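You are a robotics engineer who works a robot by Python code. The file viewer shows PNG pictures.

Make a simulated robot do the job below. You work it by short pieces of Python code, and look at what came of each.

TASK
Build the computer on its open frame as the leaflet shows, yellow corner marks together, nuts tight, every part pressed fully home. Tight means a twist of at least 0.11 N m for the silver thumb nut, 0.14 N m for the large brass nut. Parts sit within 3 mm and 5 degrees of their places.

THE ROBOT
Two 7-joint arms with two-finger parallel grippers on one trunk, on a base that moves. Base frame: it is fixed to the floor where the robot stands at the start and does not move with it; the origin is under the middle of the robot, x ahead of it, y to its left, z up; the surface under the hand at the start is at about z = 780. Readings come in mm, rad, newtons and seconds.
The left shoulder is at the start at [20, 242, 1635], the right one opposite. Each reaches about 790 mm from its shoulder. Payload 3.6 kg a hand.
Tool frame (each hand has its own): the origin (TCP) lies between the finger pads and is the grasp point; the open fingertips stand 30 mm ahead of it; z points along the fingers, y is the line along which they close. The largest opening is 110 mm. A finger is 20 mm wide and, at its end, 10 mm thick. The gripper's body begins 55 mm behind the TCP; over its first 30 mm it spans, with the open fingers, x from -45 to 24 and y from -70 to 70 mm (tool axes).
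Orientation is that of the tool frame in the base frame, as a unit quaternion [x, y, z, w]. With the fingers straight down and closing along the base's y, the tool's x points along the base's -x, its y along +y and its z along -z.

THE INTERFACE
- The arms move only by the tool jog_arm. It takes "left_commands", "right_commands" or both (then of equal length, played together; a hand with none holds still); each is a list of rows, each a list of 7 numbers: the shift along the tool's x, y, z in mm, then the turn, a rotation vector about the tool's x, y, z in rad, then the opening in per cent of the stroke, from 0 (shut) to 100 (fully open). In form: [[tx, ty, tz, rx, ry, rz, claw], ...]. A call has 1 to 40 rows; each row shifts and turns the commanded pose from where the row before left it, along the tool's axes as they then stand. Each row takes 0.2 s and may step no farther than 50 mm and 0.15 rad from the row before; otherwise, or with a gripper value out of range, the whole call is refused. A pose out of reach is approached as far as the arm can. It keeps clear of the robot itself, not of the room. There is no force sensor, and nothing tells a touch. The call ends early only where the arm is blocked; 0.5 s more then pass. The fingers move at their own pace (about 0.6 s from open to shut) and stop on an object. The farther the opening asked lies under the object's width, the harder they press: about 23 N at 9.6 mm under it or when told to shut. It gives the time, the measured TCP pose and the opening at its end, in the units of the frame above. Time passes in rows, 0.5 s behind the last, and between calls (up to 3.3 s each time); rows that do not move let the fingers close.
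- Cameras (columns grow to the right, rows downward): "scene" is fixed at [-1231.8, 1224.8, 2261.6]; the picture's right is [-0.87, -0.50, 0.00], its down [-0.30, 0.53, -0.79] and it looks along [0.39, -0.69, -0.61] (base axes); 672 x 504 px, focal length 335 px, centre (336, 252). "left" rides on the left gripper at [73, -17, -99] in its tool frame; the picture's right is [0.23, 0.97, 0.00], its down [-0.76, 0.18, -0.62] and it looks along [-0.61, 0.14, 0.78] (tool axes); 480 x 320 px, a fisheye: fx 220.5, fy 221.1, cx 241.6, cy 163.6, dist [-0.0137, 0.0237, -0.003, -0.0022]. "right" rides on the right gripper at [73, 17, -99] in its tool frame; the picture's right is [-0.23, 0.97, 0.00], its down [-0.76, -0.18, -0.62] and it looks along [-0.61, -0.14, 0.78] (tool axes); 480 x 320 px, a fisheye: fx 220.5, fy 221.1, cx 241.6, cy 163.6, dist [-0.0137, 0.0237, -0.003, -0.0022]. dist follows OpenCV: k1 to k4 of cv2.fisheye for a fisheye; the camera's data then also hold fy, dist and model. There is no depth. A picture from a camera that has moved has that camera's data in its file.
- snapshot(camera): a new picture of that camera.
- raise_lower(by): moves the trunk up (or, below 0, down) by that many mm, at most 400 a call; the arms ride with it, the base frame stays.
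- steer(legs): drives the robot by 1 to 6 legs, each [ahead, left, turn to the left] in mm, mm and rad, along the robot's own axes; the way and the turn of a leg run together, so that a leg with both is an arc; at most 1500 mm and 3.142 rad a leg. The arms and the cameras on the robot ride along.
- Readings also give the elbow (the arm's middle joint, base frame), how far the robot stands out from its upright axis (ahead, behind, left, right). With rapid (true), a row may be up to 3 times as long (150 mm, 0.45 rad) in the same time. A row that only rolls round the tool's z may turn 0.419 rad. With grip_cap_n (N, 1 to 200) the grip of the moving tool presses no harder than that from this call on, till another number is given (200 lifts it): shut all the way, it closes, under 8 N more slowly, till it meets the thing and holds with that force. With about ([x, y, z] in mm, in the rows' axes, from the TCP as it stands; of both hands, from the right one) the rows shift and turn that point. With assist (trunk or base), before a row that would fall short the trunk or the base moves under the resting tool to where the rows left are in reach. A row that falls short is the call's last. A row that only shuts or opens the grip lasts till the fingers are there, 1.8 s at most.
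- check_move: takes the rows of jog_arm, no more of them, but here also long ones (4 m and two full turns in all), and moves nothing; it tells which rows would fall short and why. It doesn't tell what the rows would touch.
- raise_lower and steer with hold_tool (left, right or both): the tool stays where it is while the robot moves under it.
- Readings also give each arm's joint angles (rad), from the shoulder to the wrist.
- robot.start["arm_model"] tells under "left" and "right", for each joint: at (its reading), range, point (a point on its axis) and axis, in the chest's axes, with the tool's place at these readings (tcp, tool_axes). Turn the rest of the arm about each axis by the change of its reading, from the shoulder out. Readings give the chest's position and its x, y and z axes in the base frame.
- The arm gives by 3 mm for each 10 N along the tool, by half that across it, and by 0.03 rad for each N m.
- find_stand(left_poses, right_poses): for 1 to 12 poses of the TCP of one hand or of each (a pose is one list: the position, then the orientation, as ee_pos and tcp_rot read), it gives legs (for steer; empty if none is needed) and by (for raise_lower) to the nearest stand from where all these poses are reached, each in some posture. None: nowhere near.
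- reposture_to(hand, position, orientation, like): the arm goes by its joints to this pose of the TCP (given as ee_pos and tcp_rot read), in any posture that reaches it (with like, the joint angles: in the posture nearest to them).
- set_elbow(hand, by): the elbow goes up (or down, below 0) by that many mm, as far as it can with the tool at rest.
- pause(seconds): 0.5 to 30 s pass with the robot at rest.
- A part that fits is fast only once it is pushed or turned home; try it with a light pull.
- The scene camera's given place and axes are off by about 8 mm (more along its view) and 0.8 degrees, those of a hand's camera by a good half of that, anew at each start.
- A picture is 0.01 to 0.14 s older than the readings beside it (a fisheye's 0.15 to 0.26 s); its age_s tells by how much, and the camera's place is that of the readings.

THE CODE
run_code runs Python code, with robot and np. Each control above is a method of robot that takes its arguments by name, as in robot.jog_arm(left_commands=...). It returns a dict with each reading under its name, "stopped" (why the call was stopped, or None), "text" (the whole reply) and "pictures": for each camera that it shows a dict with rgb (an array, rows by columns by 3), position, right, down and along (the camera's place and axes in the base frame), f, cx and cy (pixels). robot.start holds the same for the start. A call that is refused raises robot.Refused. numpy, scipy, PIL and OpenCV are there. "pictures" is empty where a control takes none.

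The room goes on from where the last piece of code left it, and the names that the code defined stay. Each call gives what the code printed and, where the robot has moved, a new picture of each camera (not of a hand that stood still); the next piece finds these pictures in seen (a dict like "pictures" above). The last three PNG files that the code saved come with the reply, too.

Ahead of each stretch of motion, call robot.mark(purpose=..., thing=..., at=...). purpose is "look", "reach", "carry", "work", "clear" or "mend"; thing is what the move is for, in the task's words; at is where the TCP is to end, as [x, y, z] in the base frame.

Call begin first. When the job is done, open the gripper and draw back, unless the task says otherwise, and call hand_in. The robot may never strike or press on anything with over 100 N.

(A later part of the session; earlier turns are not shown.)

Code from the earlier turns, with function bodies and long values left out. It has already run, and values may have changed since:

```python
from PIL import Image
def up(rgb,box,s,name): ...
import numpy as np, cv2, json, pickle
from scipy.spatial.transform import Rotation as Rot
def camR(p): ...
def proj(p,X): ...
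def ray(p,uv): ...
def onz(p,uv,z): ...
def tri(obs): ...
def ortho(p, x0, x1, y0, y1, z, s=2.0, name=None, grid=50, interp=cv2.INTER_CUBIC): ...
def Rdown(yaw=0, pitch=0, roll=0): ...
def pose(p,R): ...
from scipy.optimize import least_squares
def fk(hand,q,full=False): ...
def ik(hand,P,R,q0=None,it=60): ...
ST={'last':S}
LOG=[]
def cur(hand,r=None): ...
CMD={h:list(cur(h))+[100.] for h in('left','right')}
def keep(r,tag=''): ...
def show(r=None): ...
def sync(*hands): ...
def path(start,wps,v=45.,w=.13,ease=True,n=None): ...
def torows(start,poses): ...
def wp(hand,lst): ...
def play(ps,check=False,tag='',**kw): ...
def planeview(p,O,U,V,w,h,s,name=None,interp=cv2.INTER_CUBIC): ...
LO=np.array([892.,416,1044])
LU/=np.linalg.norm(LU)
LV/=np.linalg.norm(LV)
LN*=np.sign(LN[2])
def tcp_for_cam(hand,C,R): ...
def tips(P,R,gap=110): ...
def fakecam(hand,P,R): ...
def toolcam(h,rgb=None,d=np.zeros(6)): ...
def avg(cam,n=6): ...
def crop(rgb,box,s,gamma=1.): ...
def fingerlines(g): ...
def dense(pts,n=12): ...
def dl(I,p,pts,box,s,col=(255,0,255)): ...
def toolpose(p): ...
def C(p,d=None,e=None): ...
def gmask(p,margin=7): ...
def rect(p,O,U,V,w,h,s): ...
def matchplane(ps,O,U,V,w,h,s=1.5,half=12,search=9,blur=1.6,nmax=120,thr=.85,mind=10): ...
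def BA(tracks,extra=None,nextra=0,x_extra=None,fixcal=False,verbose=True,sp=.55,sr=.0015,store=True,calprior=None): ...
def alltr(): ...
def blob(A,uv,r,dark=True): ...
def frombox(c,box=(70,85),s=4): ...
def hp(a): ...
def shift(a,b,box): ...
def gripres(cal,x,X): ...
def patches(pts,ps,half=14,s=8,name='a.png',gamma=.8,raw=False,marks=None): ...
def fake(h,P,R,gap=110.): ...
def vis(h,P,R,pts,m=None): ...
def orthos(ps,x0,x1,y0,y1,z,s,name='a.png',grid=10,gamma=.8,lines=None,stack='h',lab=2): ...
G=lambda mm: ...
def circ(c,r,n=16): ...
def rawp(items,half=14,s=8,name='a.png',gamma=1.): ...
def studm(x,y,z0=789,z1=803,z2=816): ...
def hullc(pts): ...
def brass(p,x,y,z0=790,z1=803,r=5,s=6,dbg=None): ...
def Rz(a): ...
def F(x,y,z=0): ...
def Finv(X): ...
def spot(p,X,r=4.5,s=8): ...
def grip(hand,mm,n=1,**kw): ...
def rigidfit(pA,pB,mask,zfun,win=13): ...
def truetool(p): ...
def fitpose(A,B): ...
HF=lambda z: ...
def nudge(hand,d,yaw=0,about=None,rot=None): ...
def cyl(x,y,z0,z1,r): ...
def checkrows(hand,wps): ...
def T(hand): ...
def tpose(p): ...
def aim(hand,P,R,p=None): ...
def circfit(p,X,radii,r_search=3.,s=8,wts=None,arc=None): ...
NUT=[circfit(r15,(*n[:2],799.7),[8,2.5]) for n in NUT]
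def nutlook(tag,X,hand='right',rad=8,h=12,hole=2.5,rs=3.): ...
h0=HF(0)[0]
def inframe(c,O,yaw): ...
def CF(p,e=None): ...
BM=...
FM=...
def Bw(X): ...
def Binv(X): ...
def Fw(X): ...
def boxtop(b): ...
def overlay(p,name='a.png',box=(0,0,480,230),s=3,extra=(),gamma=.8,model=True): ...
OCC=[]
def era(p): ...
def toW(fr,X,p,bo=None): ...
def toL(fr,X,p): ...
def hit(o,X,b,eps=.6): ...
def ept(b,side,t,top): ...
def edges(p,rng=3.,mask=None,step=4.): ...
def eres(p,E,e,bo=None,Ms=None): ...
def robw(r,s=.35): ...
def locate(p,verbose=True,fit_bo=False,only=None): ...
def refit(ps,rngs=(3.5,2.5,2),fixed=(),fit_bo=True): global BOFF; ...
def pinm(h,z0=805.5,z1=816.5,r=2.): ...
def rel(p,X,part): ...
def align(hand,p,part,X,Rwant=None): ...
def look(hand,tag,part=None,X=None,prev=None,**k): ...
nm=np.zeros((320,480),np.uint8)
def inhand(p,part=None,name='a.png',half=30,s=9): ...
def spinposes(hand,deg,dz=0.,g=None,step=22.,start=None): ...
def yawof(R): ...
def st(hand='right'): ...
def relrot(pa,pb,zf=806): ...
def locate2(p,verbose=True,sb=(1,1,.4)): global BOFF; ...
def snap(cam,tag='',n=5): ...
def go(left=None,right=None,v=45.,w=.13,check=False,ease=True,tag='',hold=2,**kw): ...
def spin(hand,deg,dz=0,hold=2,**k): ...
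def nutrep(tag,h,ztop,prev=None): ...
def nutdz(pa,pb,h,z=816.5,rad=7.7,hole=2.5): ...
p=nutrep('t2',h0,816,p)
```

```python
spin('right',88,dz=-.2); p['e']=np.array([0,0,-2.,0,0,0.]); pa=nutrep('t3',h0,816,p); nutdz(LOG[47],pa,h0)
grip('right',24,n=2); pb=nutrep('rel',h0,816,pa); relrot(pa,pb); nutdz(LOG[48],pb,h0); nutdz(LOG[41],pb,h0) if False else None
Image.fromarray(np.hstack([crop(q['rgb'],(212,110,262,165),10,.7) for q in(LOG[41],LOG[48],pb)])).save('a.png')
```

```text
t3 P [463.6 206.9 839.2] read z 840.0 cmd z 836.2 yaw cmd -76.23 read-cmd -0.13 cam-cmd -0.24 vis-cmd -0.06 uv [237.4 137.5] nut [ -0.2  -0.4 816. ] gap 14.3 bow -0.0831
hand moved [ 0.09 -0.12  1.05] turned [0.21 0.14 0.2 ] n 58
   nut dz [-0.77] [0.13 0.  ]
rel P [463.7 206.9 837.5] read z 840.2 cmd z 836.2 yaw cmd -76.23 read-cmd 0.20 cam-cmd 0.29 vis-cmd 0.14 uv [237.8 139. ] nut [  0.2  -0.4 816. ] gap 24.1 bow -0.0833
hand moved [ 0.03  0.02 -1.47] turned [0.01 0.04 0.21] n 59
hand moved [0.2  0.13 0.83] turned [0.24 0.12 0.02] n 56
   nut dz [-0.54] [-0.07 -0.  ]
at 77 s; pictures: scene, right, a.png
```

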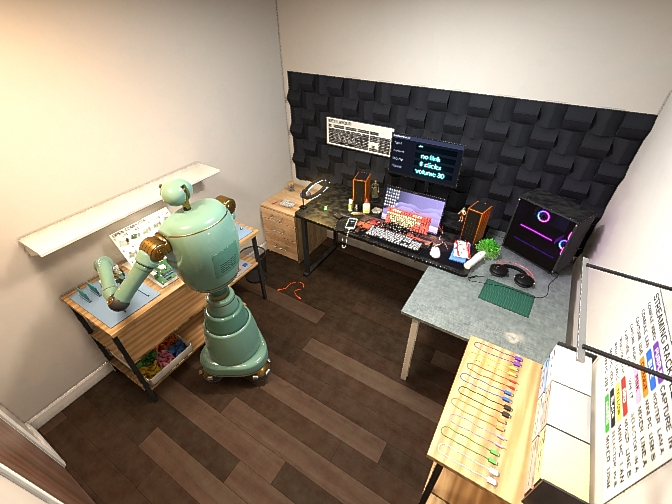

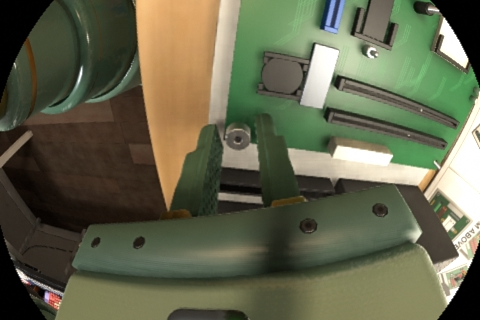

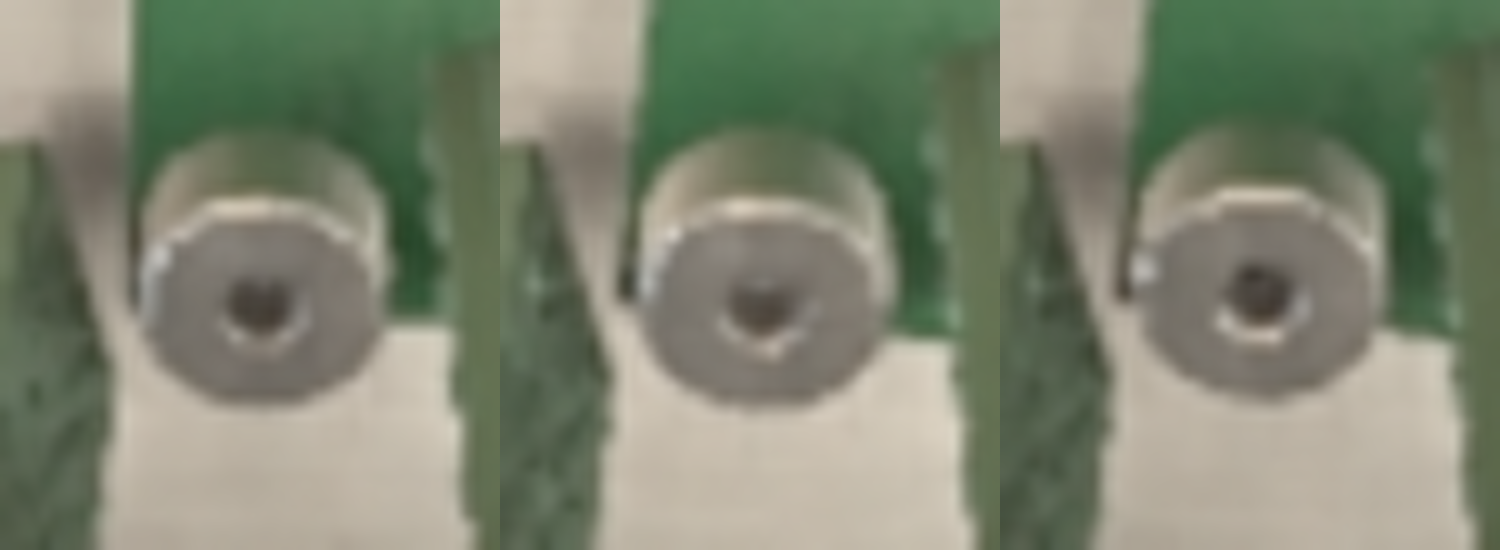

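```python
def stroke(deg,gopen,dz=-.5,lift=.5,hand='right',rel=True):
    """swing back open, grip, turn clockwise"""
    b=spinposes(hand,-deg,lift,G(gopen),step=23.5)
    cl=[(b[-1][0],b[-1][1],0.)]*2
    f=spinposes(hand,deg,dz,0.,step=23.5,start=cl[-1])
    play({hand:b+cl+f+[f[-1]]*2}) if len(b+cl+f)<=38 else (play({hand:b+cl}),play({hand:f+[f[-1]]*2}))
def endcheck(h,z,pa0,pb0,gopen=24,**k):
    pa=nutrep('end',h,z,pa0)
    grip('right',gopen,n=2); pb=nutrep('rel',h,z,pa); print('spring-back:'); relrot(pa,pb)
    if pa0 is not None and pb0 is not None: nutdz(pa0,pa,h,z,**k); nutdz(pb0,pb,h,z,**k)
    return pa,pb
stroke(345,24,dz=-.8,lift=.8); pa,pb=endcheck(h0,816,pa,pb)
```

```text
end P [463.5 206.8 838.3] read z 839.5 cmd z 836.2 yaw cmd -76.23 read-cmd -0.22 cam-cmd -0.21 vis-cmd -0.20 uv [237. 138.] nut [ -0.5  -0.3 816. ] gap 14.6 bow -0.0833
rel P [463.9 206.2 837.8] read z 839.2 cmd z 836.2 yaw cmd -76.23 read-cmd 0.12 cam-cmd 0.22 vis-cmd 0.13 uv [237.1 136.9] nut [  0.    0.2 816. ] gap 23.8 bow -0.0831
spring-back:
hand moved [ 0.42 -0.57 -0.35] turned [-0.13  0.07  0.29] n 54
hand moved [-0.13  0.03 -0.73] turned [-0.   -0.12 -0.14] n 59
   nut dz [-0.09] [0.54 0.02]
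hand moved [ 0.28 -0.61  0.29] turned [-0.12 -0.12 -0.05] n 57
   nut dz [-1.08] [0.24 0.01]
at 86 s; pictures: scene
```

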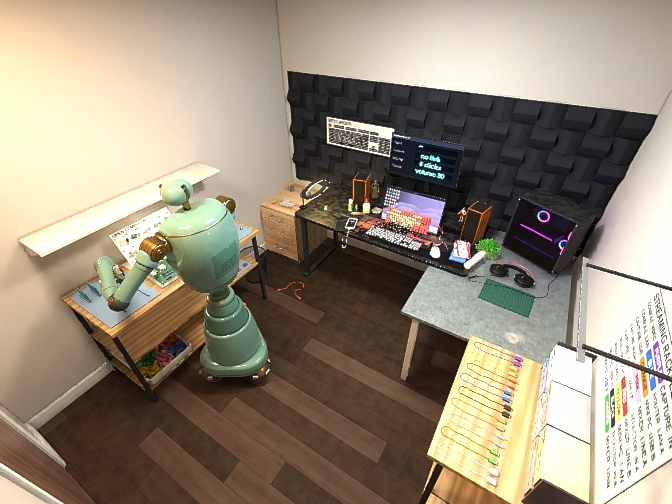

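```python
rels=[LOG[41],LOG[48],LOG[54],pb]; print([q['tag'] for q in rels])
for q in rels: q['mask']=nm; q['e']=np.array([0,0,-1.5,0,0,0.]); locate(q,only='B')
orthos([dict(C(q),id=q['id']) for q in rels],h0[0]-16,h0[0]+16,h0[1]-14,h0[1]+22,816,10,'a.png',grid=4,gamma=.7,lines=[circ((*h0[:2],816),8,32)],lab=100)
Image.fromarray(np.hstack([crop(q['rgb'],(220,112,256,160),10,.7) for q in rels])).save('b.png')
```

```text
['n0 rest', 'rel', 'rel', 'rel']
loc 41 n 217 med 0.3 e [-0.32 -0.08 -0.66] [ 0.1   0.73 -0.42] sd [0.07 0.14 0.24]
loc 48 n 214 med 0.31 e [ 0.87  1.18 -0.04] [-0.2   0.86 -0.4 ] sd [0.07 0.14 0.23]
loc 54 n 228 med 0.32 e [-0.28  0.68 -0.96] [-0.25  0.9  -0.35] sd [0.07 0.14 0.23]
loc 56 n 231 med 0.31 e [ 1.03  0.06 -0.73] [-0.25  0.86 -0.32] sd [0.07 0.13 0.24]
at 86 s; pictures: a.png, b.png
```

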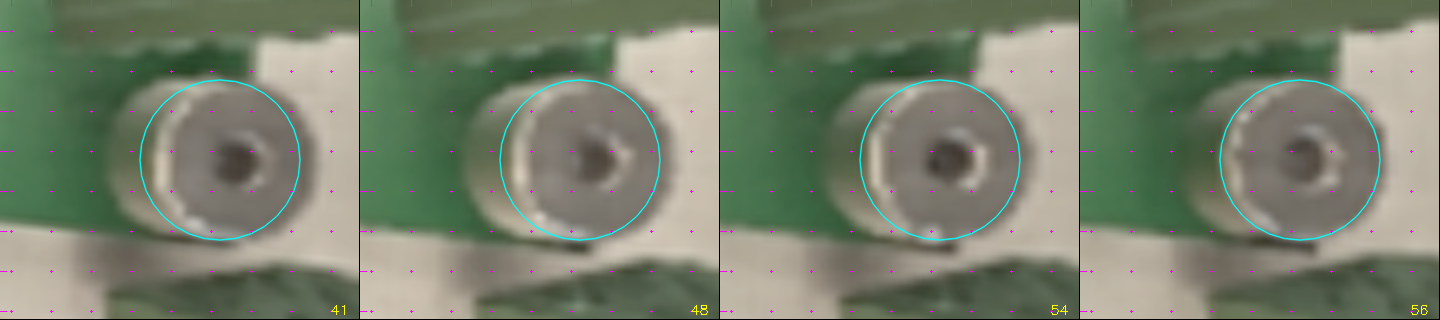

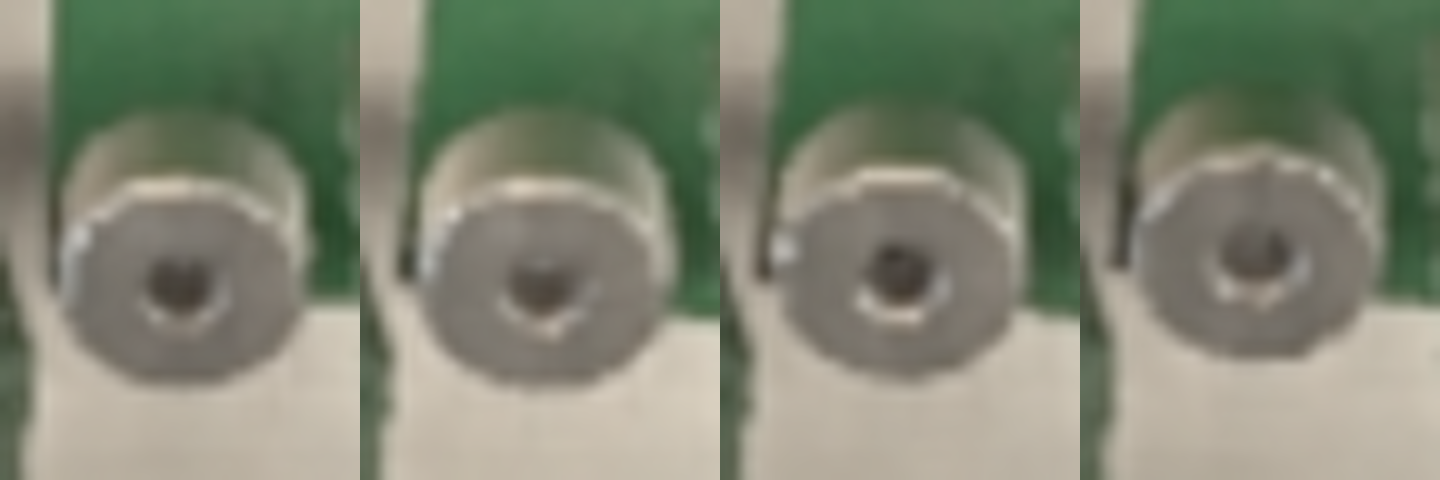

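```python
def nutshift(pa,pb,h,z=816.,rad=8.):
    """nut's shift relative to the surrounding board, between two like views -> dz"""
    x=relrot(pa,pb); ca=C(pa); P,R=tpose(pa); Ya=circfit(pa,(*h[:2],z),[rad-.3,2.5]); ua=proj(ca,Ya); ub=proj(C(pb),circfit(pb,(*h[:2],z),[rad-.3,2.5]))
    A=np.sqrt(pa['rgb'].astype(np.float32)+3); B=np.sqrt(pb['rgb'].astype(np.float32)+3)
    ring=np.vstack([proj(ca,np.array(circ(Ya,r,40))) for r in np.arange(rad-1.5,rad+1.1,.5)]); ring=ring[ring[:,1]>ua[1]+3].astype(np.float32)
    sA=cv2.remap(A,ring[None,:,0],ring[None,:,1],cv2.INTER_CUBIC)[0].ravel(); best=None
    for du in np.arange(-1.5,1.51,.05):
        for dv in np.arange(-1.5,1.51,.05):
            q=(ring+ub-ua+[du,dv]).astype(np.float32); sB=cv2.remap(B,q[None,:,0],q[None,:,1],cv2.INTER_CUBIC)[0].ravel(); c_=np.corrcoef(sA,sB)[0,1]
            if best is None or c_>best[0]: best=(c_,du,dv)
    ub=ub+best[1:]
    def f(d): return proj(ca,(Ya+[0,0,d[0]]-P-x[:3])@Rot.from_rotvec(x[3:]/200).as_matrix()+P)-ub
    s=least_squares(f,[0.]); print('   nut dz',s.x.round(2),s.fun.round(2),np.round(best,2)); return s.x[0]
nutshift(LOG[48],LOG[54],h0); nutshift(LOG[54],LOG[56],h0)
pa0,pb0=pa,pb
stroke(345,24,dz=-1.0,lift=.6); pa,pb=endcheck(h0,816,pa,None); nutshift(pb0,pb,h0)
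Image.fromarray(np.hstack([crop(q['rgb'],(220,112,256,160),10,.7) for q in (pa0,pb0,pa,pb)])).save('b.png')
```

```text
hand moved [0.22 0.13 0.83] turned [0.24 0.13 0.02] n 56
   nut dz [-0.86] [0.13 0.01] [ 0.97 -0.9   1.5 ]
hand moved [ 0.29 -0.61  0.3 ] turned [-0.12 -0.12 -0.05] n 57
   nut dz [-0.62] [0.12 0.01] [0.94 0.35 0.35]
end P [463.8 206.4 836.8] read z 837.2 cmd z 835.8 yaw cmd -76.23 read-cmd 0.12 cam-cmd 0.17 vis-cmd 0.01 uv [237.2 138.2] nut [ -0.2   0.  816. ] gap 14.0 bow -0.0834
rel P [463.9 206.6 836.1] read z 837.6 cmd z 835.8 yaw cmd -76.23 read-cmd 0.03 cam-cmd 0.13 vis-cmd 0.09 uv [236.9 138.8] nut [  0.    0.3 816. ] gap 24.0 bow -0.0832
spring-back:
hand moved [ 0.32  0.21 -0.25] turned [ 0.09 -0.18 -0.11] n 54
hand moved [-0.04  0.34 -1.57] turned [-0.03 -0.21  0.01] n 56
   nut dz [-0.05] [-0.08 -0.  ] [ 0.96  0.05 -0.1 ]
at 95 s; pictures: scene, b.png
```

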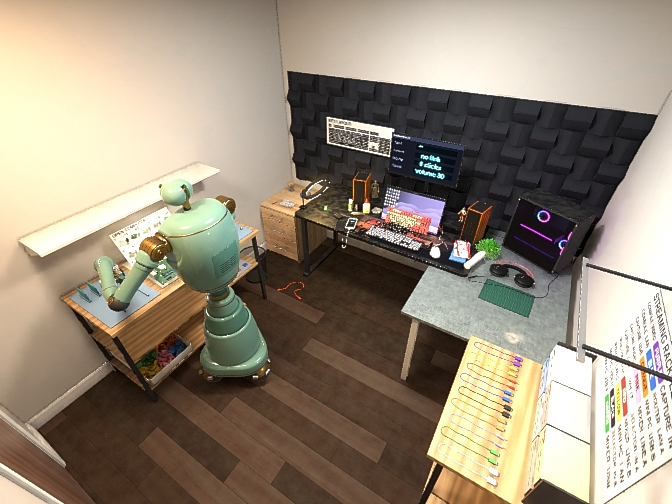

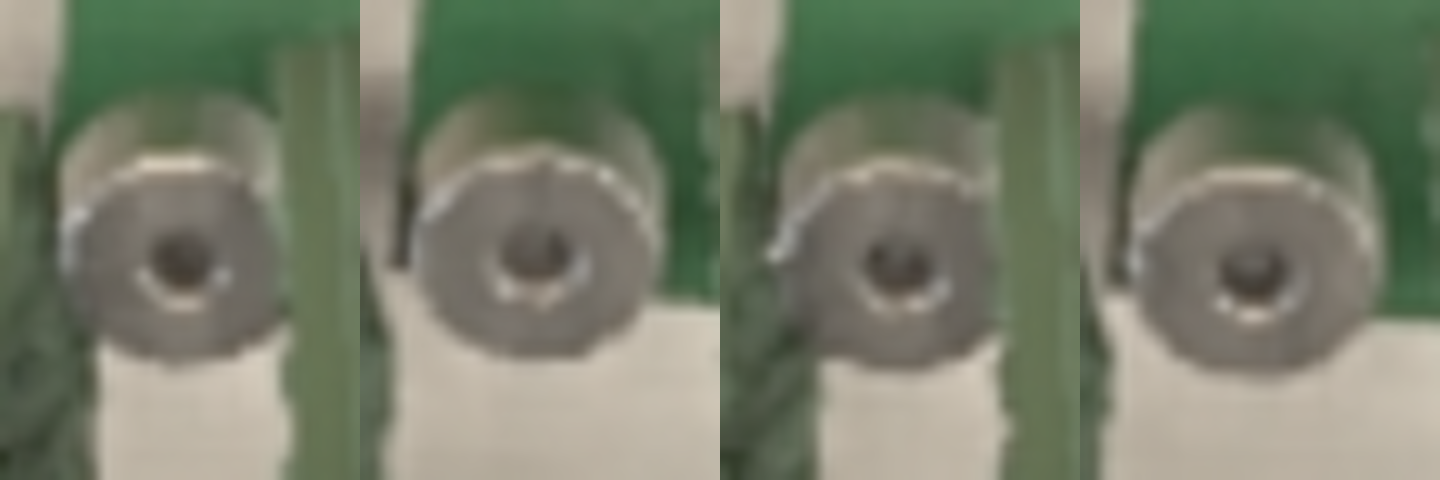

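```python
def yawpath(p0,y0,pts,y1):
    """waypoints with the yaw spread evenly over the path length (keeps the sense of turning)"""
    pts=[np.array(p0,float)]+[np.array(q,float) for q in pts]; L=np.r_[0,np.cumsum([np.linalg.norm(b-a) for a,b in zip(pts[:-1],pts[1:])])]
    out=[]
    for i in range(1,len(pts)):
        ya,yb=y0+(y1-y0)*L[i-1]/L[-1],y0+(y1-y0)*L[i]/L[-1]; k=int(abs(yb-ya)//150)+1
        for j in range(1,k+1): out.append((pts[i-1]+(pts[i]-pts[i-1])*j/k,Rdown(ya+(yb-ya)*j/k)))
    return out
def safego(**kw):
    r=go(check=True,**kw)
    if 'every row' in r['text']: go(**kw); return True
    return False
robot.mark(purpose='reach',thing='silver thumb nut',at=[*NUT[1][:2],821.5])
P,R,_=CMD['right']; N=NUT[1]
w_=[(P+[0,0,28],None,G(26))]+yawpath(P+[0,0,28],-76,[(490,60,880),(545,-110,868),(N[0]-1,N[1]+1,845)],122)+[((N[0]-1,N[1]+1,834),)]
if safego(right=w_,w=.145): st(); p,Y=nutlook('n1 hover',N)
```

```text
every row is in reach
right [ 567.2 -162.2  834.3] yaw 122.1 c-m [ 0.3  0.9 -0.3] [-0.01 -0.26 -0.1 ] gap 26.1 q7 -1.443 bow -0.0836 None
nut [ 568.768 -162.963  799.7  ] tool [ 1.395 -1.678 35.611] P [ 566.732 -162.708  835.318]
at 101 s; pictures: scene, right, a.png
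```

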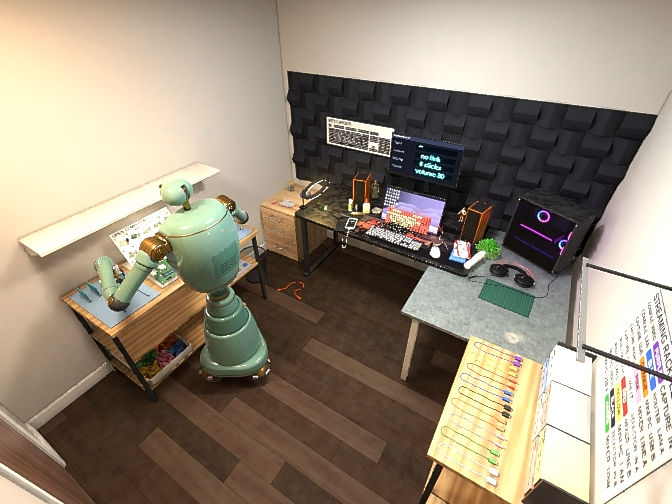

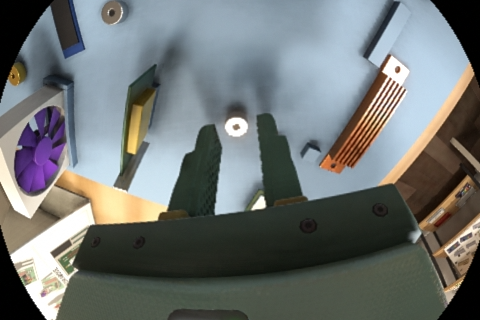

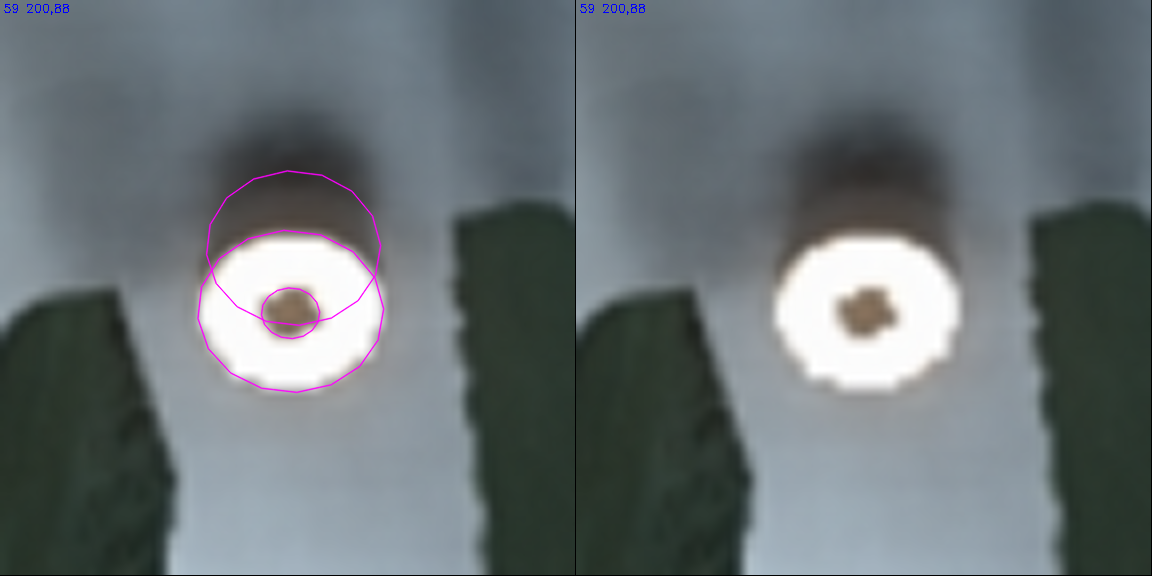

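```python
def picknut(p,Y,z=822.3,**k):
    P,R=tpose(p); a=aim('right',(*Y[:2],z),Rdown(yawof(R)),p)
    go(right=[(a[0]+[0,0,7],a[1]),(a[0],)],v=8,ease=False,hold=0); grip('right',0,n=2); st()
    pg,Yg=nutlook('grip',Y,**k); P,R=tpose(pg); return pg,(Yg-P)@R
pg,NT=picknut(p,Y); NB=NT+[0,0,10]
h1=HF(0)[1]
robot.mark(purpose='carry',thing='silver thumb nut',at=[h1[0],h1[1],841])
P,R,_=CMD['right']
w_=[(P+[0,0,25],)]+yawpath(P+[0,0,25],122,[(545,-110,872),(495,60,880),(h1[0],h1[1]-25,880),(h1[0],h1[1],866)],285)
if 13<ST['last']['right_finger_gap']<16 and safego(right=w_,w=.145):
    st(); p=snap('right','n1 over'); p['mask']=nm; p['e']=np.array([0,0,-1.5,0,0,0.]); locate(p); print(rel(p,(*h1[:2],816.5),NB))
    rawp([[(p,(*h1[:2],812),pinm(h1)),(p,(*h1[:2],812),[])]],half=14,s=16,name='b.png'); inhand(p,name='c.png')
```

```text
right [ 569.  -164.2  822.3] yaw 122.0 c-m [ 0.5  2.7 -1.3] [ 0.08 -0.41 -0.  ] gap 14.0 q7 -1.487 bow -0.0836 None
nut [ 568.268 -162.863  799.7  ] tool [-0.98  -0.275 22.783] P [ 568.628 -163.843  822.481]
every row is in reach
right [485.2 404.9 865.8] yaw -74.9 c-m [0.8 1.  0.2] [-0.03 -0.41 -0.11] gap 14.0 q7 -3.012 bow -0.0834 None
loc 61 n 160 med 0.22 e [-0.11  0.99 -2.18] [-0.19 -0.06  0.21] sd [0.12 0.25 0.23]
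[  2.115   1.777 -14.94 ]
at 107 s; pictures: scene, right, a.png, b.png, c.png
```

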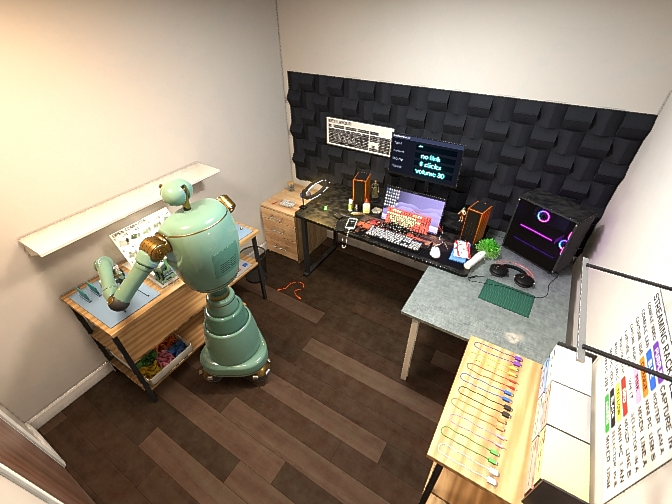

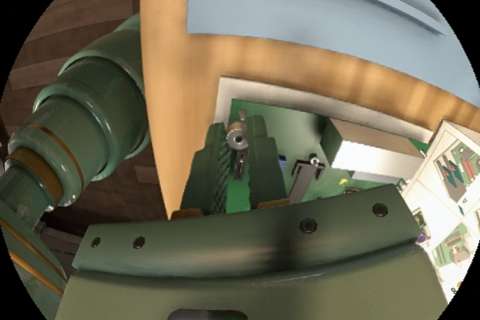

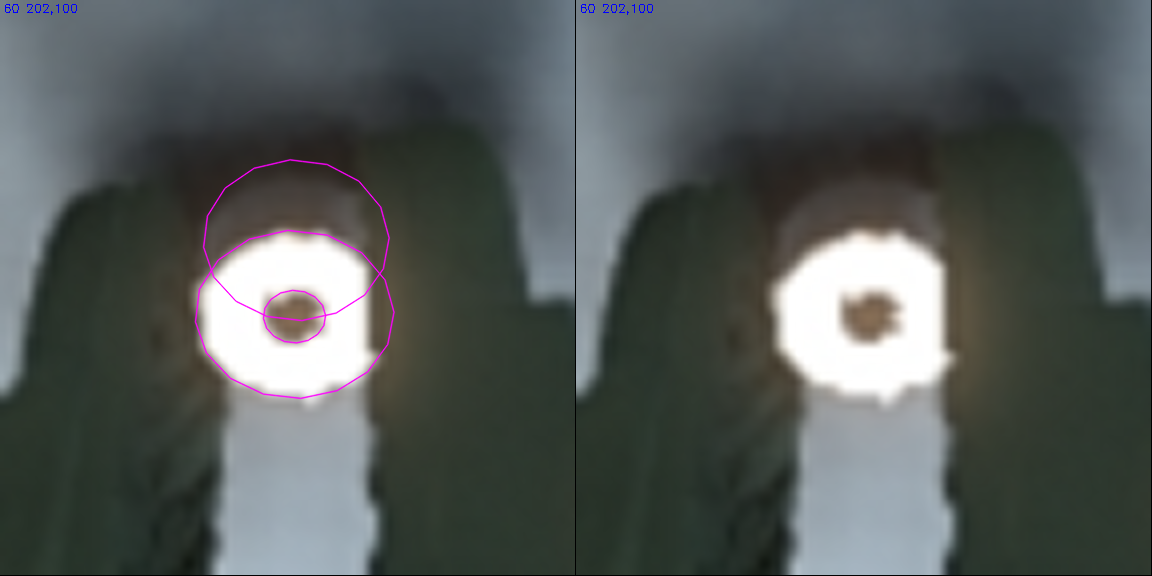

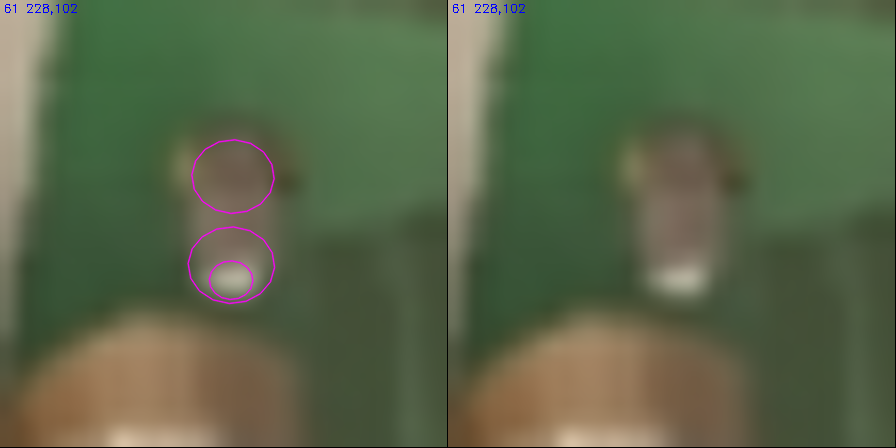

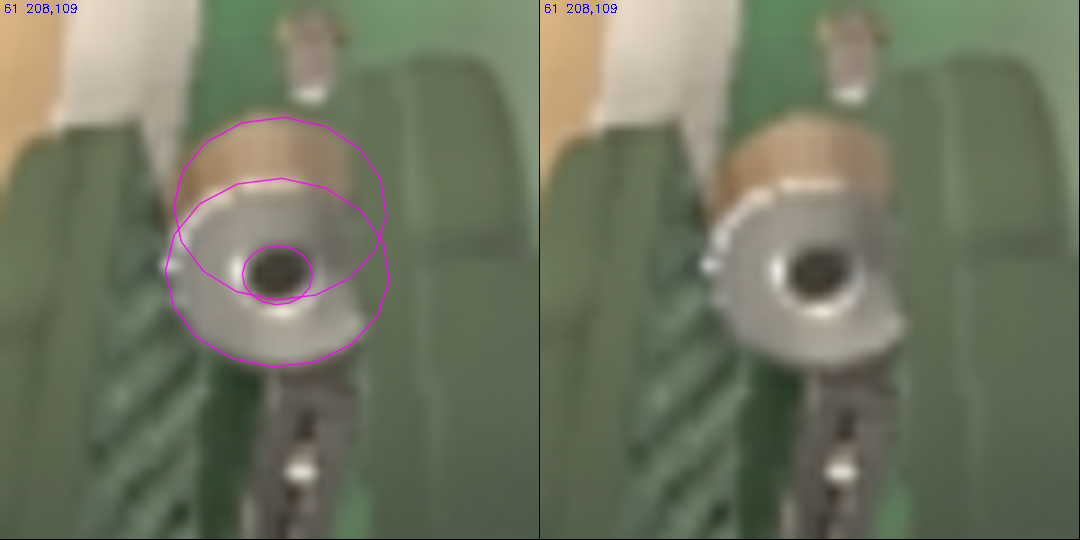

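```python
def seatnut(p,h,yaw,ztip=816.5,zthread=808.7,over=2.):
    go(right=[align('right',p,NB,(*h[:2],ztip+1.5),Rdown(yaw))],v=8); st()
    p=look('right','low',NB,(*h[:2],ztip),p)
    a=align('right',p,NB,(*h[:2],ztip)); c0=CMD['right'][0][2]-cur('right')[0][2]
    go(right=[a,(a[0]+[0,0,zthread-ztip-over],)],v=3,ease=False); st()
    p=look('right','on',NB,(*h[:2],zthread),p); inhand(p); print('extra push',c0-(CMD['right'][0][2]-cur('right')[0][2])); return p
p=seatnut(p,h1,272)
```

```text
right [485.6 406.1 852.2] yaw -88.4 c-m [2.5 1.3 0.4] [ 0.22 -0.14 -0.01] gap 14.0 q7 -2.815 bow -0.0829 None
loc 62 n 186 med 0.22 e [ 0.3   1.04 -1.74] [-0.15 -0.09  0.44] sd [0.11 0.19 0.19]
target - part [ 0.27  0.61 -2.15] P [485.7 406.3 851.4] tilt [0.1  0.34 0.  ]
right [487.6 407.9 843.2] yaw -88.2 c-m [ 0.8  0.1 -2.6] [ 0.3  -0.22 -0.18] gap 14.0 q7 -2.852 bow -0.0826 None
loc 63 n 165 med 0.28 e [-1.08 -0.1  -2.1 ] [-0.13 -0.07  0.25] sd [0.11 0.21 0.2 ]
target - part [0.28 0.42 0.24] P [485.8 406.5 841.2] tilt [0.17 0.28 0.  ]
extra push 2.949499122516272
at 110 s; pictures: scene, right, a.png
```

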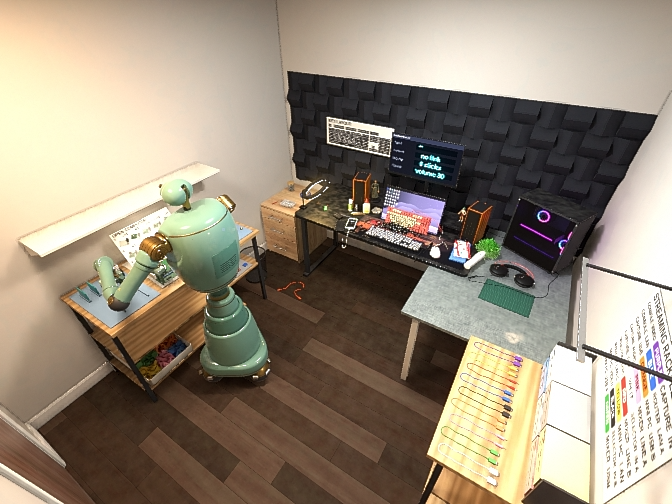

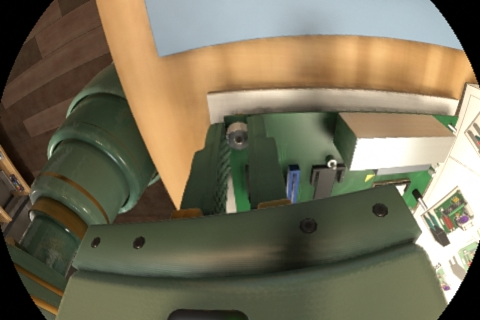

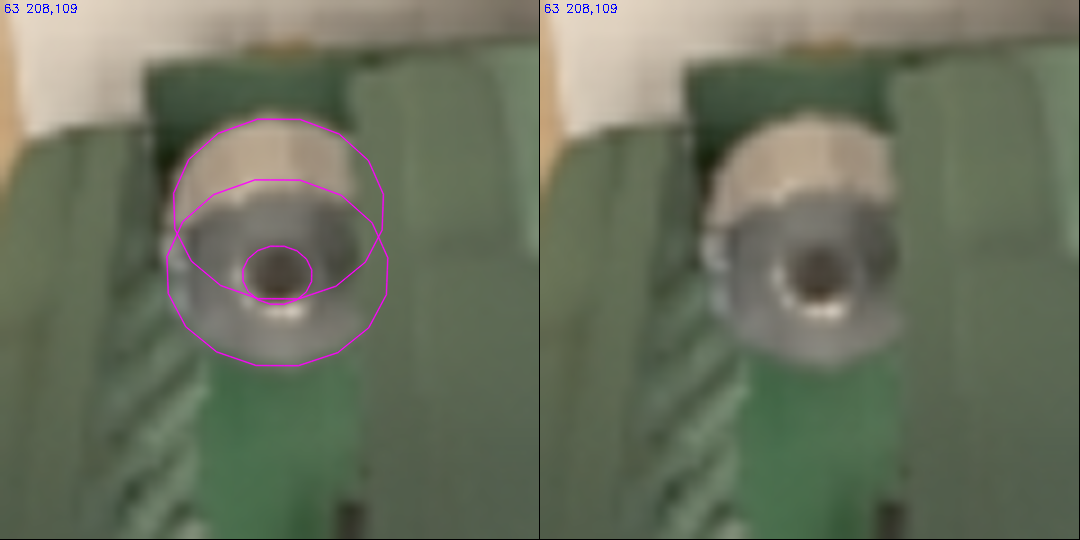

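```python
def rollrows(deg,dz,g,step=23.8):
    k=int(np.ceil(abs(deg)/step)); w=np.array([.5]+[1.]*max(k-1,1)+[.5]); w/=w.sum()
    return [[0,0,float(-dz*t),0,0,float(np.radians(deg*t)),float(g)] for t in w]
def still(g,n): return [[0,0,0,0,0,0,float(g)]]*n
def jogrows(hand,rows,about=(0,0,0),**kw):
    ab=np.array(about,float)
    for i in range(0,len(rows),40):
        rs=rows[i:i+40]
        if np.abs(ab).max()>0: kw['about']=[float(a) for a in ab]
        r=robot.jog_arm(**{hand+'_commands':rs},**kw); P,R,g=CMD[hand]
        for w_ in rs:
            Q=P+R@ab+R@np.array(w_[:3]); R=R@Rot.from_rotvec(w_[3:6]).as_matrix(); P=Q-R@ab; g=w_[6]
        CMD[hand]=[P,R,g]; keep(r)
        if r['stopped']: print('STOPPED',r['text']); break
    return r
def screw(h,z,deg,ab,first,gopen=24,dz=-.8,lift=.8,prev=None,rad=8.):
    rows=[] if first else rollrows(-deg,lift,G(gopen))+still(0,2)
    jogrows('right',rows+rollrows(deg,dz,0)+still(0,2),ab)
    pa=snap('right','end'); pa['mask']=nm; za=cur('right')[0][2]
    jogrows('right',still(G(gopen),2)); pb=snap('right','rel'); pb['mask']=nm
    pb['e']=np.array([0,0,-1.5,0,0,0.]) if prev is None else prev['e'].copy(); locate(pb,verbose=False); pa['e']=pb['e'].copy()
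    print('== stroke end: z %.1f gap %.1f q7 %.2f; released P'%(za,pa['gap'],ST['last']['right_joint angles'][6]),tpose(pb)[0].round(1),'nut',(circfit(pb,(*h[:2],z),[rad-.3,2.5])-[*h[:2],0]).round(1))
    print('spring-back:',end=' '); relrot(pa,pb)
    if prev is not None: nutshift(prev,pb,h,z,rad)
    return pb
robot.mark(purpose='work',thing='silver thumb nut',at=[h1[0],h1[1],839])
ab=(-.7,-.2,0)
print(robot.check_move(right_commands=rollrows(345,0,0))['text'])
pb=screw(h1,817,345,ab,True,dz=0)
```

```text
right hand would fall short: row 16 (row 16: the arm would meet the robot's body; short by 0.0 mm and 0.105 rad; the last pose is in reach with the trunk moved by -50.0 mm; with assist the robot looks for a place from which the rows are in reach)
== stroke end: z 842.5 gap 14.0 q7 3.00; released P [486.3 407.2 839.2] nut [  0.   -0.5 817. ]
spring-back: hand moved [ 0.33 -0.17 -0.5 ] turned [ 0.21  0.26 -1.43] n 18
at 114 s; pictures: scene, right
```

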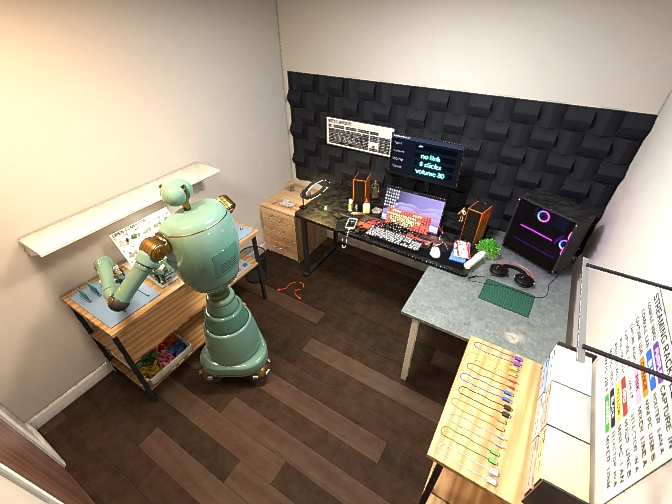

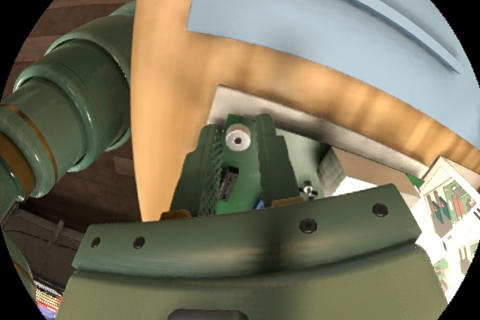

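```python
st(); show()
print(robot.check_move(right_commands=rollrows(-340,0.8,22)+rollrows(328,-.8,22))['text'])
```

```text
right [487.3 407.4 840.6] yaw -66.4 c-m [0.9 0.7 0. ] [ 0.33 -0.37 -6.97] gap 24.0 q7 3.005 bow -0.0838 None
left [518.  638.1 929.5] cmd-meas [2.  1.9 0.5] [-0.23  0.11  0.  ] gap 57.7 q [0.288, 0.838, -0.262, 1.958, 1.744, -2.314, 1.323] elb [256.3, 748.8, 1066.5]
right [487.3 407.4 840.6] cmd-meas [0.876 0.66  0.016] [ 0.33 -0.37 -6.97] gap 24.0 q [0.698, -0.269, -1.166, 1.162, 1.136, -2.025, 3.005] elb [361.5, 148.0, 1035.6]
base [136.6, 279.3, -0.001] chest [164.3, 278.7, 1269.9] [0.9965, -0.0015, -0.0838] stopped None t 114.4
every row is in reach
at 114 s; pictures: scene
```

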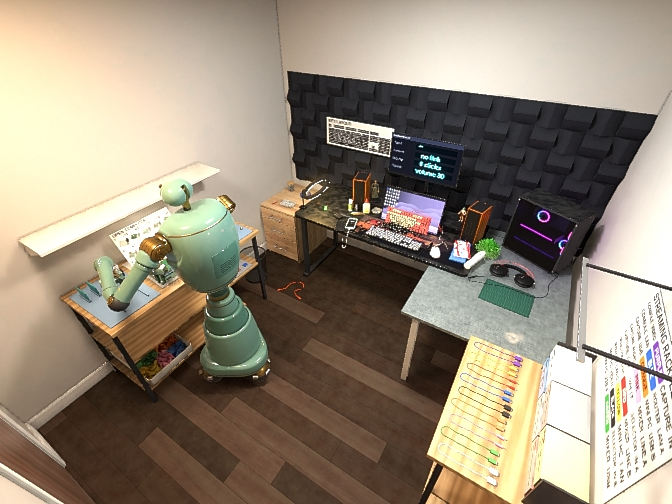

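```python
def screw(h,z,deg,ab,first,gopen=24,dz=-.8,lift=.8,prev=None,rad=8.,back=None,cmp=True):
    rows=[] if first else rollrows(-(back or deg),lift,G(gopen))+still(0,2)
    rows=rows+rollrows(deg,dz,0)+still(0,2)
    t=robot.check_move(right_commands=rows)['text']
    if 'every row' not in t: print(t); raise RuntimeError('reach')
    jogrows('right',rows,ab)
    pa=snap('right','end'); pa['mask']=nm; za=cur('right')[0][2]
    jogrows('right',still(G(gopen),2)); pb=snap('right','rel'); pb['mask']=nm
    pb['e']=np.array([0,0,-1.5,0,0,0.]) if prev is None else prev['e'].copy(); locate(pb,verbose=False); pa['e']=pb['e'].copy()
    print('== stroke end: z %.1f gap %.1f q7 %.2f; released P'%(za,pa['gap'],ST['last']['right_joint angles'][6]),tpose(pb)[0].round(1),'nut',(circfit(pb,(*h[:2],z),[rad-.3,2.5])-[*h[:2],0]).round(1)); st()
    print('spring-back:',end=' '); relrot(pa,pb)
    if prev is not None and cmp: nutshift(prev,pb,h,z,rad)
    return pb
pb=screw(h1,817,326,ab,False,back=338,prev=pb,cmp=False)
```

```text
== stroke end: z 841.7 gap 14.9 q7 2.82; released P [486.5 406.6 841.7] nut [  0.7  -0.8 817. ]
right [487.  406.2 840.7] yaw -54.7 c-m [ 1.   1.8 -0.1] [ 0.19 -0.15 -6.73] gap 24.0 q7 2.822 bow -0.0837 None
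spring-back: hand moved [ 0.26 -0.35 -0.98] turned [-0.25 -0.65  0.05] n 8
at 123 s; pictures: scene, right
```

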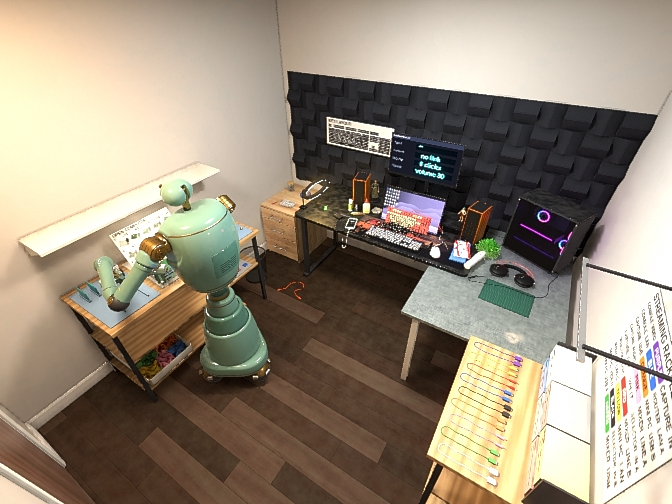

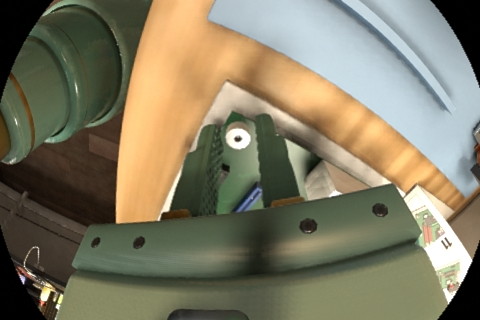

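```python
CMD['right'][1]=Rz(6.73)@CMD['right'][1]
def rays(c,uv):
    x=(uv[:,0]-c['cx'])/c['f']; y=(uv[:,1]-c['cy'])/c['fy']; td=np.hypot(x,y)+1e-12; k=c['dist']; th=td.copy()
    for _ in range(12): th=td/(1+k[0]*th**2+k[1]*th**4+k[2]*th**6+k[3]*th**8)
    return np.c_[np.sin(th)*x/td,np.sin(th)*y/td,np.cos(th)]@camR(c).T
def cast(c,uv):
    d=rays(c,uv); o=c['position']; t=np.full(len(d),np.inf)
    with np.errstate(divide='ignore',invalid='ignore'):
        tt=(785.5-o[2])/d[:,2]; X=o+tt[:,None]*d; ok=(tt>0)&(X[:,0]>372+.035*X[:,1])&(X[:,0]<880)&(X[:,1]>-375)&(X[:,1]<810); t[ok]=tt[ok]
        tt=((LO-o)@LN)/(d@LN); X=o+tt[:,None]*d; a=(X-LO)@LU; b=(X-LO)@LV; ok=(tt>0)&(a>0)&(a<440)&(b>0)&(b<305)&(tt<t); t[ok]=tt[ok]
        for inv,M in((Binv,list(BM.values())+[b[:6] for f,b in OCC if f=='B']),(Finv,list(FM.values()))):
            ol=inv(o); dl_=inv(o+d)-ol
            for b in M:
                t1=(np.array(b[0::2])-ol)/dl_; t2=(np.array(b[1::2])-ol)/dl_; tn=np.minimum(t1,t2).max(1); tf=np.maximum(t1,t2).min(1)
                ok=(tn<tf)&(tn>0)&(tn<t); t[ok]=tn[ok]
    return o+np.where(np.isfinite(t),t,0)[:,None]*d,np.isfinite(t)
def relrot(pa,pb,verbose=True,x0=None):
    m=(gmask(pa,8)|gmask(pb,8))==0
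    for q in(pa,pb):
        if q.get('mask') is not None: m&=q['mask']==0
    A,B=hp(pa['rgb']),hp(pb['rgb']); g=np.hypot(cv2.Sobel(A,5,1,0),cv2.Sobel(A,5,0,1)); yy,xx=np.nonzero(m&(g>.08))
    c=C(pa); X,ok=cast(c,np.c_[xx,yy].astype(float)); X,xx,yy=X[ok],xx[ok],yy[ok]
    k=np.random.RandomState(0).permutation(len(X))[:5000]; X,xx,yy=X[k],xx[k],yy[k]; P,R=tpose(pa); x=np.zeros(6) if x0 is None else np.array(x0,float)
    for sg in(1.5,.01):
        Ab,Bb=cv2.GaussianBlur(A,(0,0),sg),cv2.GaussianBlur(B,(0,0),sg); a=Ab[yy,xx]
        from scipy.ndimage import map_coordinates
        def f(x):
            uv=proj(c,(X-P-x[:3])@Rot.from_rotvec(x[3:]/200).as_matrix()+P); return map_coordinates(Bb,[uv[:,1],uv[:,0]],order=1,mode='nearest')-a
        x=least_squares(f,x,loss='soft_l1',f_scale=.02,diff_step=None,jac=lambda x:np.stack([(f(x+.1*e)-f(x-.1*e))/.2 for e in np.eye(6)],1),max_nfev=25).x
    if verbose: print('hand moved',x[:3].round(2),'turned',np.degrees(x[3:]/200).round(2),'n',len(X))
    return x
for a,b in((47,48),(53,54),(55,56),(57,58),(66,67)): print(LOG[a]['tag'],LOG[b]['tag'],end=' '); relrot(LOG[a],LOG[b])
pb=screw(h1,817,326,ab,False,prev=pb,dz=-1.2,lift=.5)
```

```text
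t3 rel hand moved [-0.02 -0.16 -1.34] turned [-0.07  0.07  0.35] n 5000
t3 rel hand moved [ 0.1   0.03 -1.52] turned [-0.02  0.07  0.2 ] n 5000
end rel hand moved [ 0.41 -0.62 -0.38] turned [-0.09  0.06  0.3 ] n 5000
end rel hand moved [ 0.36  0.2  -0.26] turned [ 0.08 -0.16 -0.11] n 5000
end rel hand moved [ 0.47 -0.66 -1.1 ] turned [ 0.19 -0.33  0.05] n 5000
== stroke end: z 840.4 gap 14.1 q7 2.82; released P [486.2 407.1 840.2] nut [  0.4  -0.2 817. ]
right [486.8 406.7 839.9] yaw -54.7 c-m [1.2 1.3 0. ] [ 0.2  -0.14  0.  ] gap 23.9 q7 2.819 bow -0.0837 None
spring-back: hand moved [ 0.4   0.19 -0.23] turned [-0.08  0.09 -0.05] n 5000
hand moved [-0.09  0.36 -1.02] turned [-0.07  0.18  0.05] n 5000
   nut dz [-0.5] [-0.03 -0.  ] [ 0.99 -0.05 -0.05]
at 131 s; pictures: scene
```

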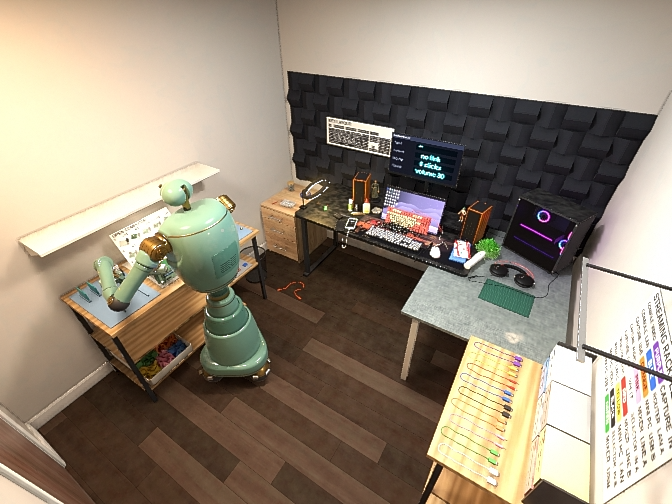

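```python
pb=screw(h1,816,326,ab,False,prev=pb,dz=-1.5,lift=.3)
Image.fromarray(np.hstack([crop(q['rgb'],(220,112,256,160),10,.7) for q in (LOG[-5],LOG[-3],LOG[-2],pb)])).save('b.png')
```

```text
== stroke end: z 839.7 gap 14.1 q7 2.81; released P [486.1 407.4 838.5] nut [  0.6  -0.5 816. ]
right [486.2 407.5 837.8] yaw -54.8 c-m [1.8 0.6 0.9] [ 0.55 -0.45  0.11] gap 23.8 q7 2.815 bow -0.0832 None
spring-back: hand moved [ 0.22  0.2  -1.24] turned [-0.06  0.15 -0.16] n 5000
hand moved [-0.15  0.23 -1.59] turned [-0.14  0.14 -0.17] n 5000
   nut dz [0.03] [-0.09 -0.  ] [0.98 0.05 0.2 ]
at 140 s; pictures: scene, b.png
```

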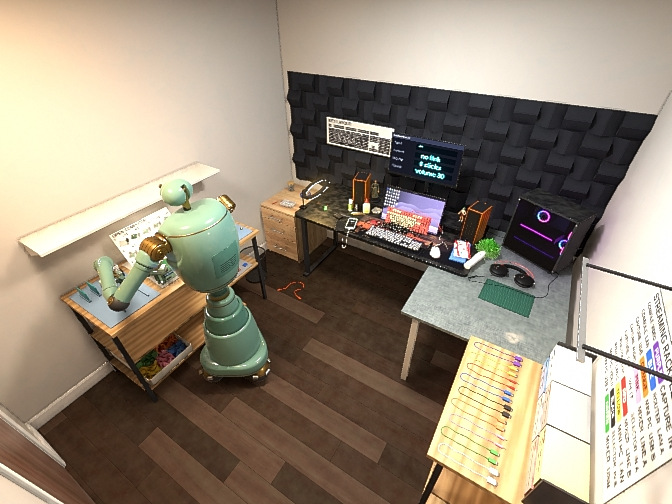

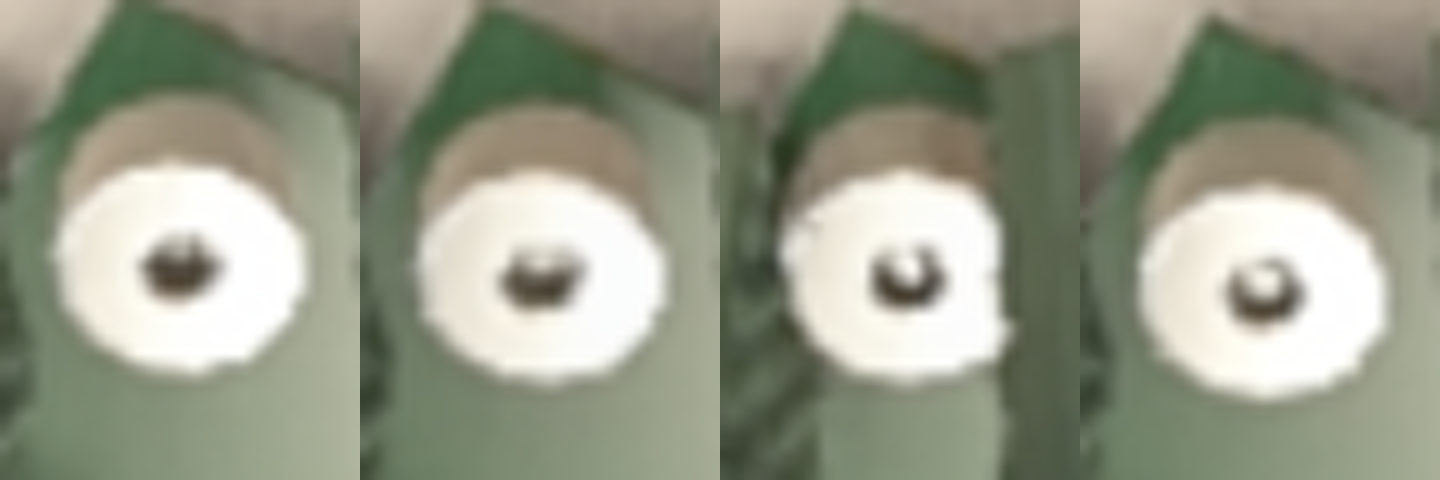

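```python
pb=screw(h1,817,200,ab,False,prev=pb,dz=-1.8,lift=1.8)
Image.fromarray(np.hstack([crop(q['rgb'],(228,128,248,152),18,1.5) for q in (LOG[-7],LOG[-5],LOG[-3],pb)])).save('b.png')
```

```text
== stroke end: z 838.9 gap 14.9 q7 2.81; released P [486.2 407.5 839.2] nut [  0.3   0.  817. ]
right [488.5 407.7 838.4] yaw -54.7 c-m [-0.5  0.4  0.3] [ 0.35 -0.35  0.  ] gap 24.1 q7 2.815 bow -0.0836 None
spring-back: hand moved [ 0.39  0.25 -0.67] turned [-0.06  0.09 -0.2 ] n 5000
hand moved [0.14 0.13 0.3 ] turned [0.02 0.14 0.15] n 5000
   nut dz [-0.43] [-0.15 -0.01] [ 0.99  0.3  -0.1 ]
at 146 s; pictures: scene, b.png
```

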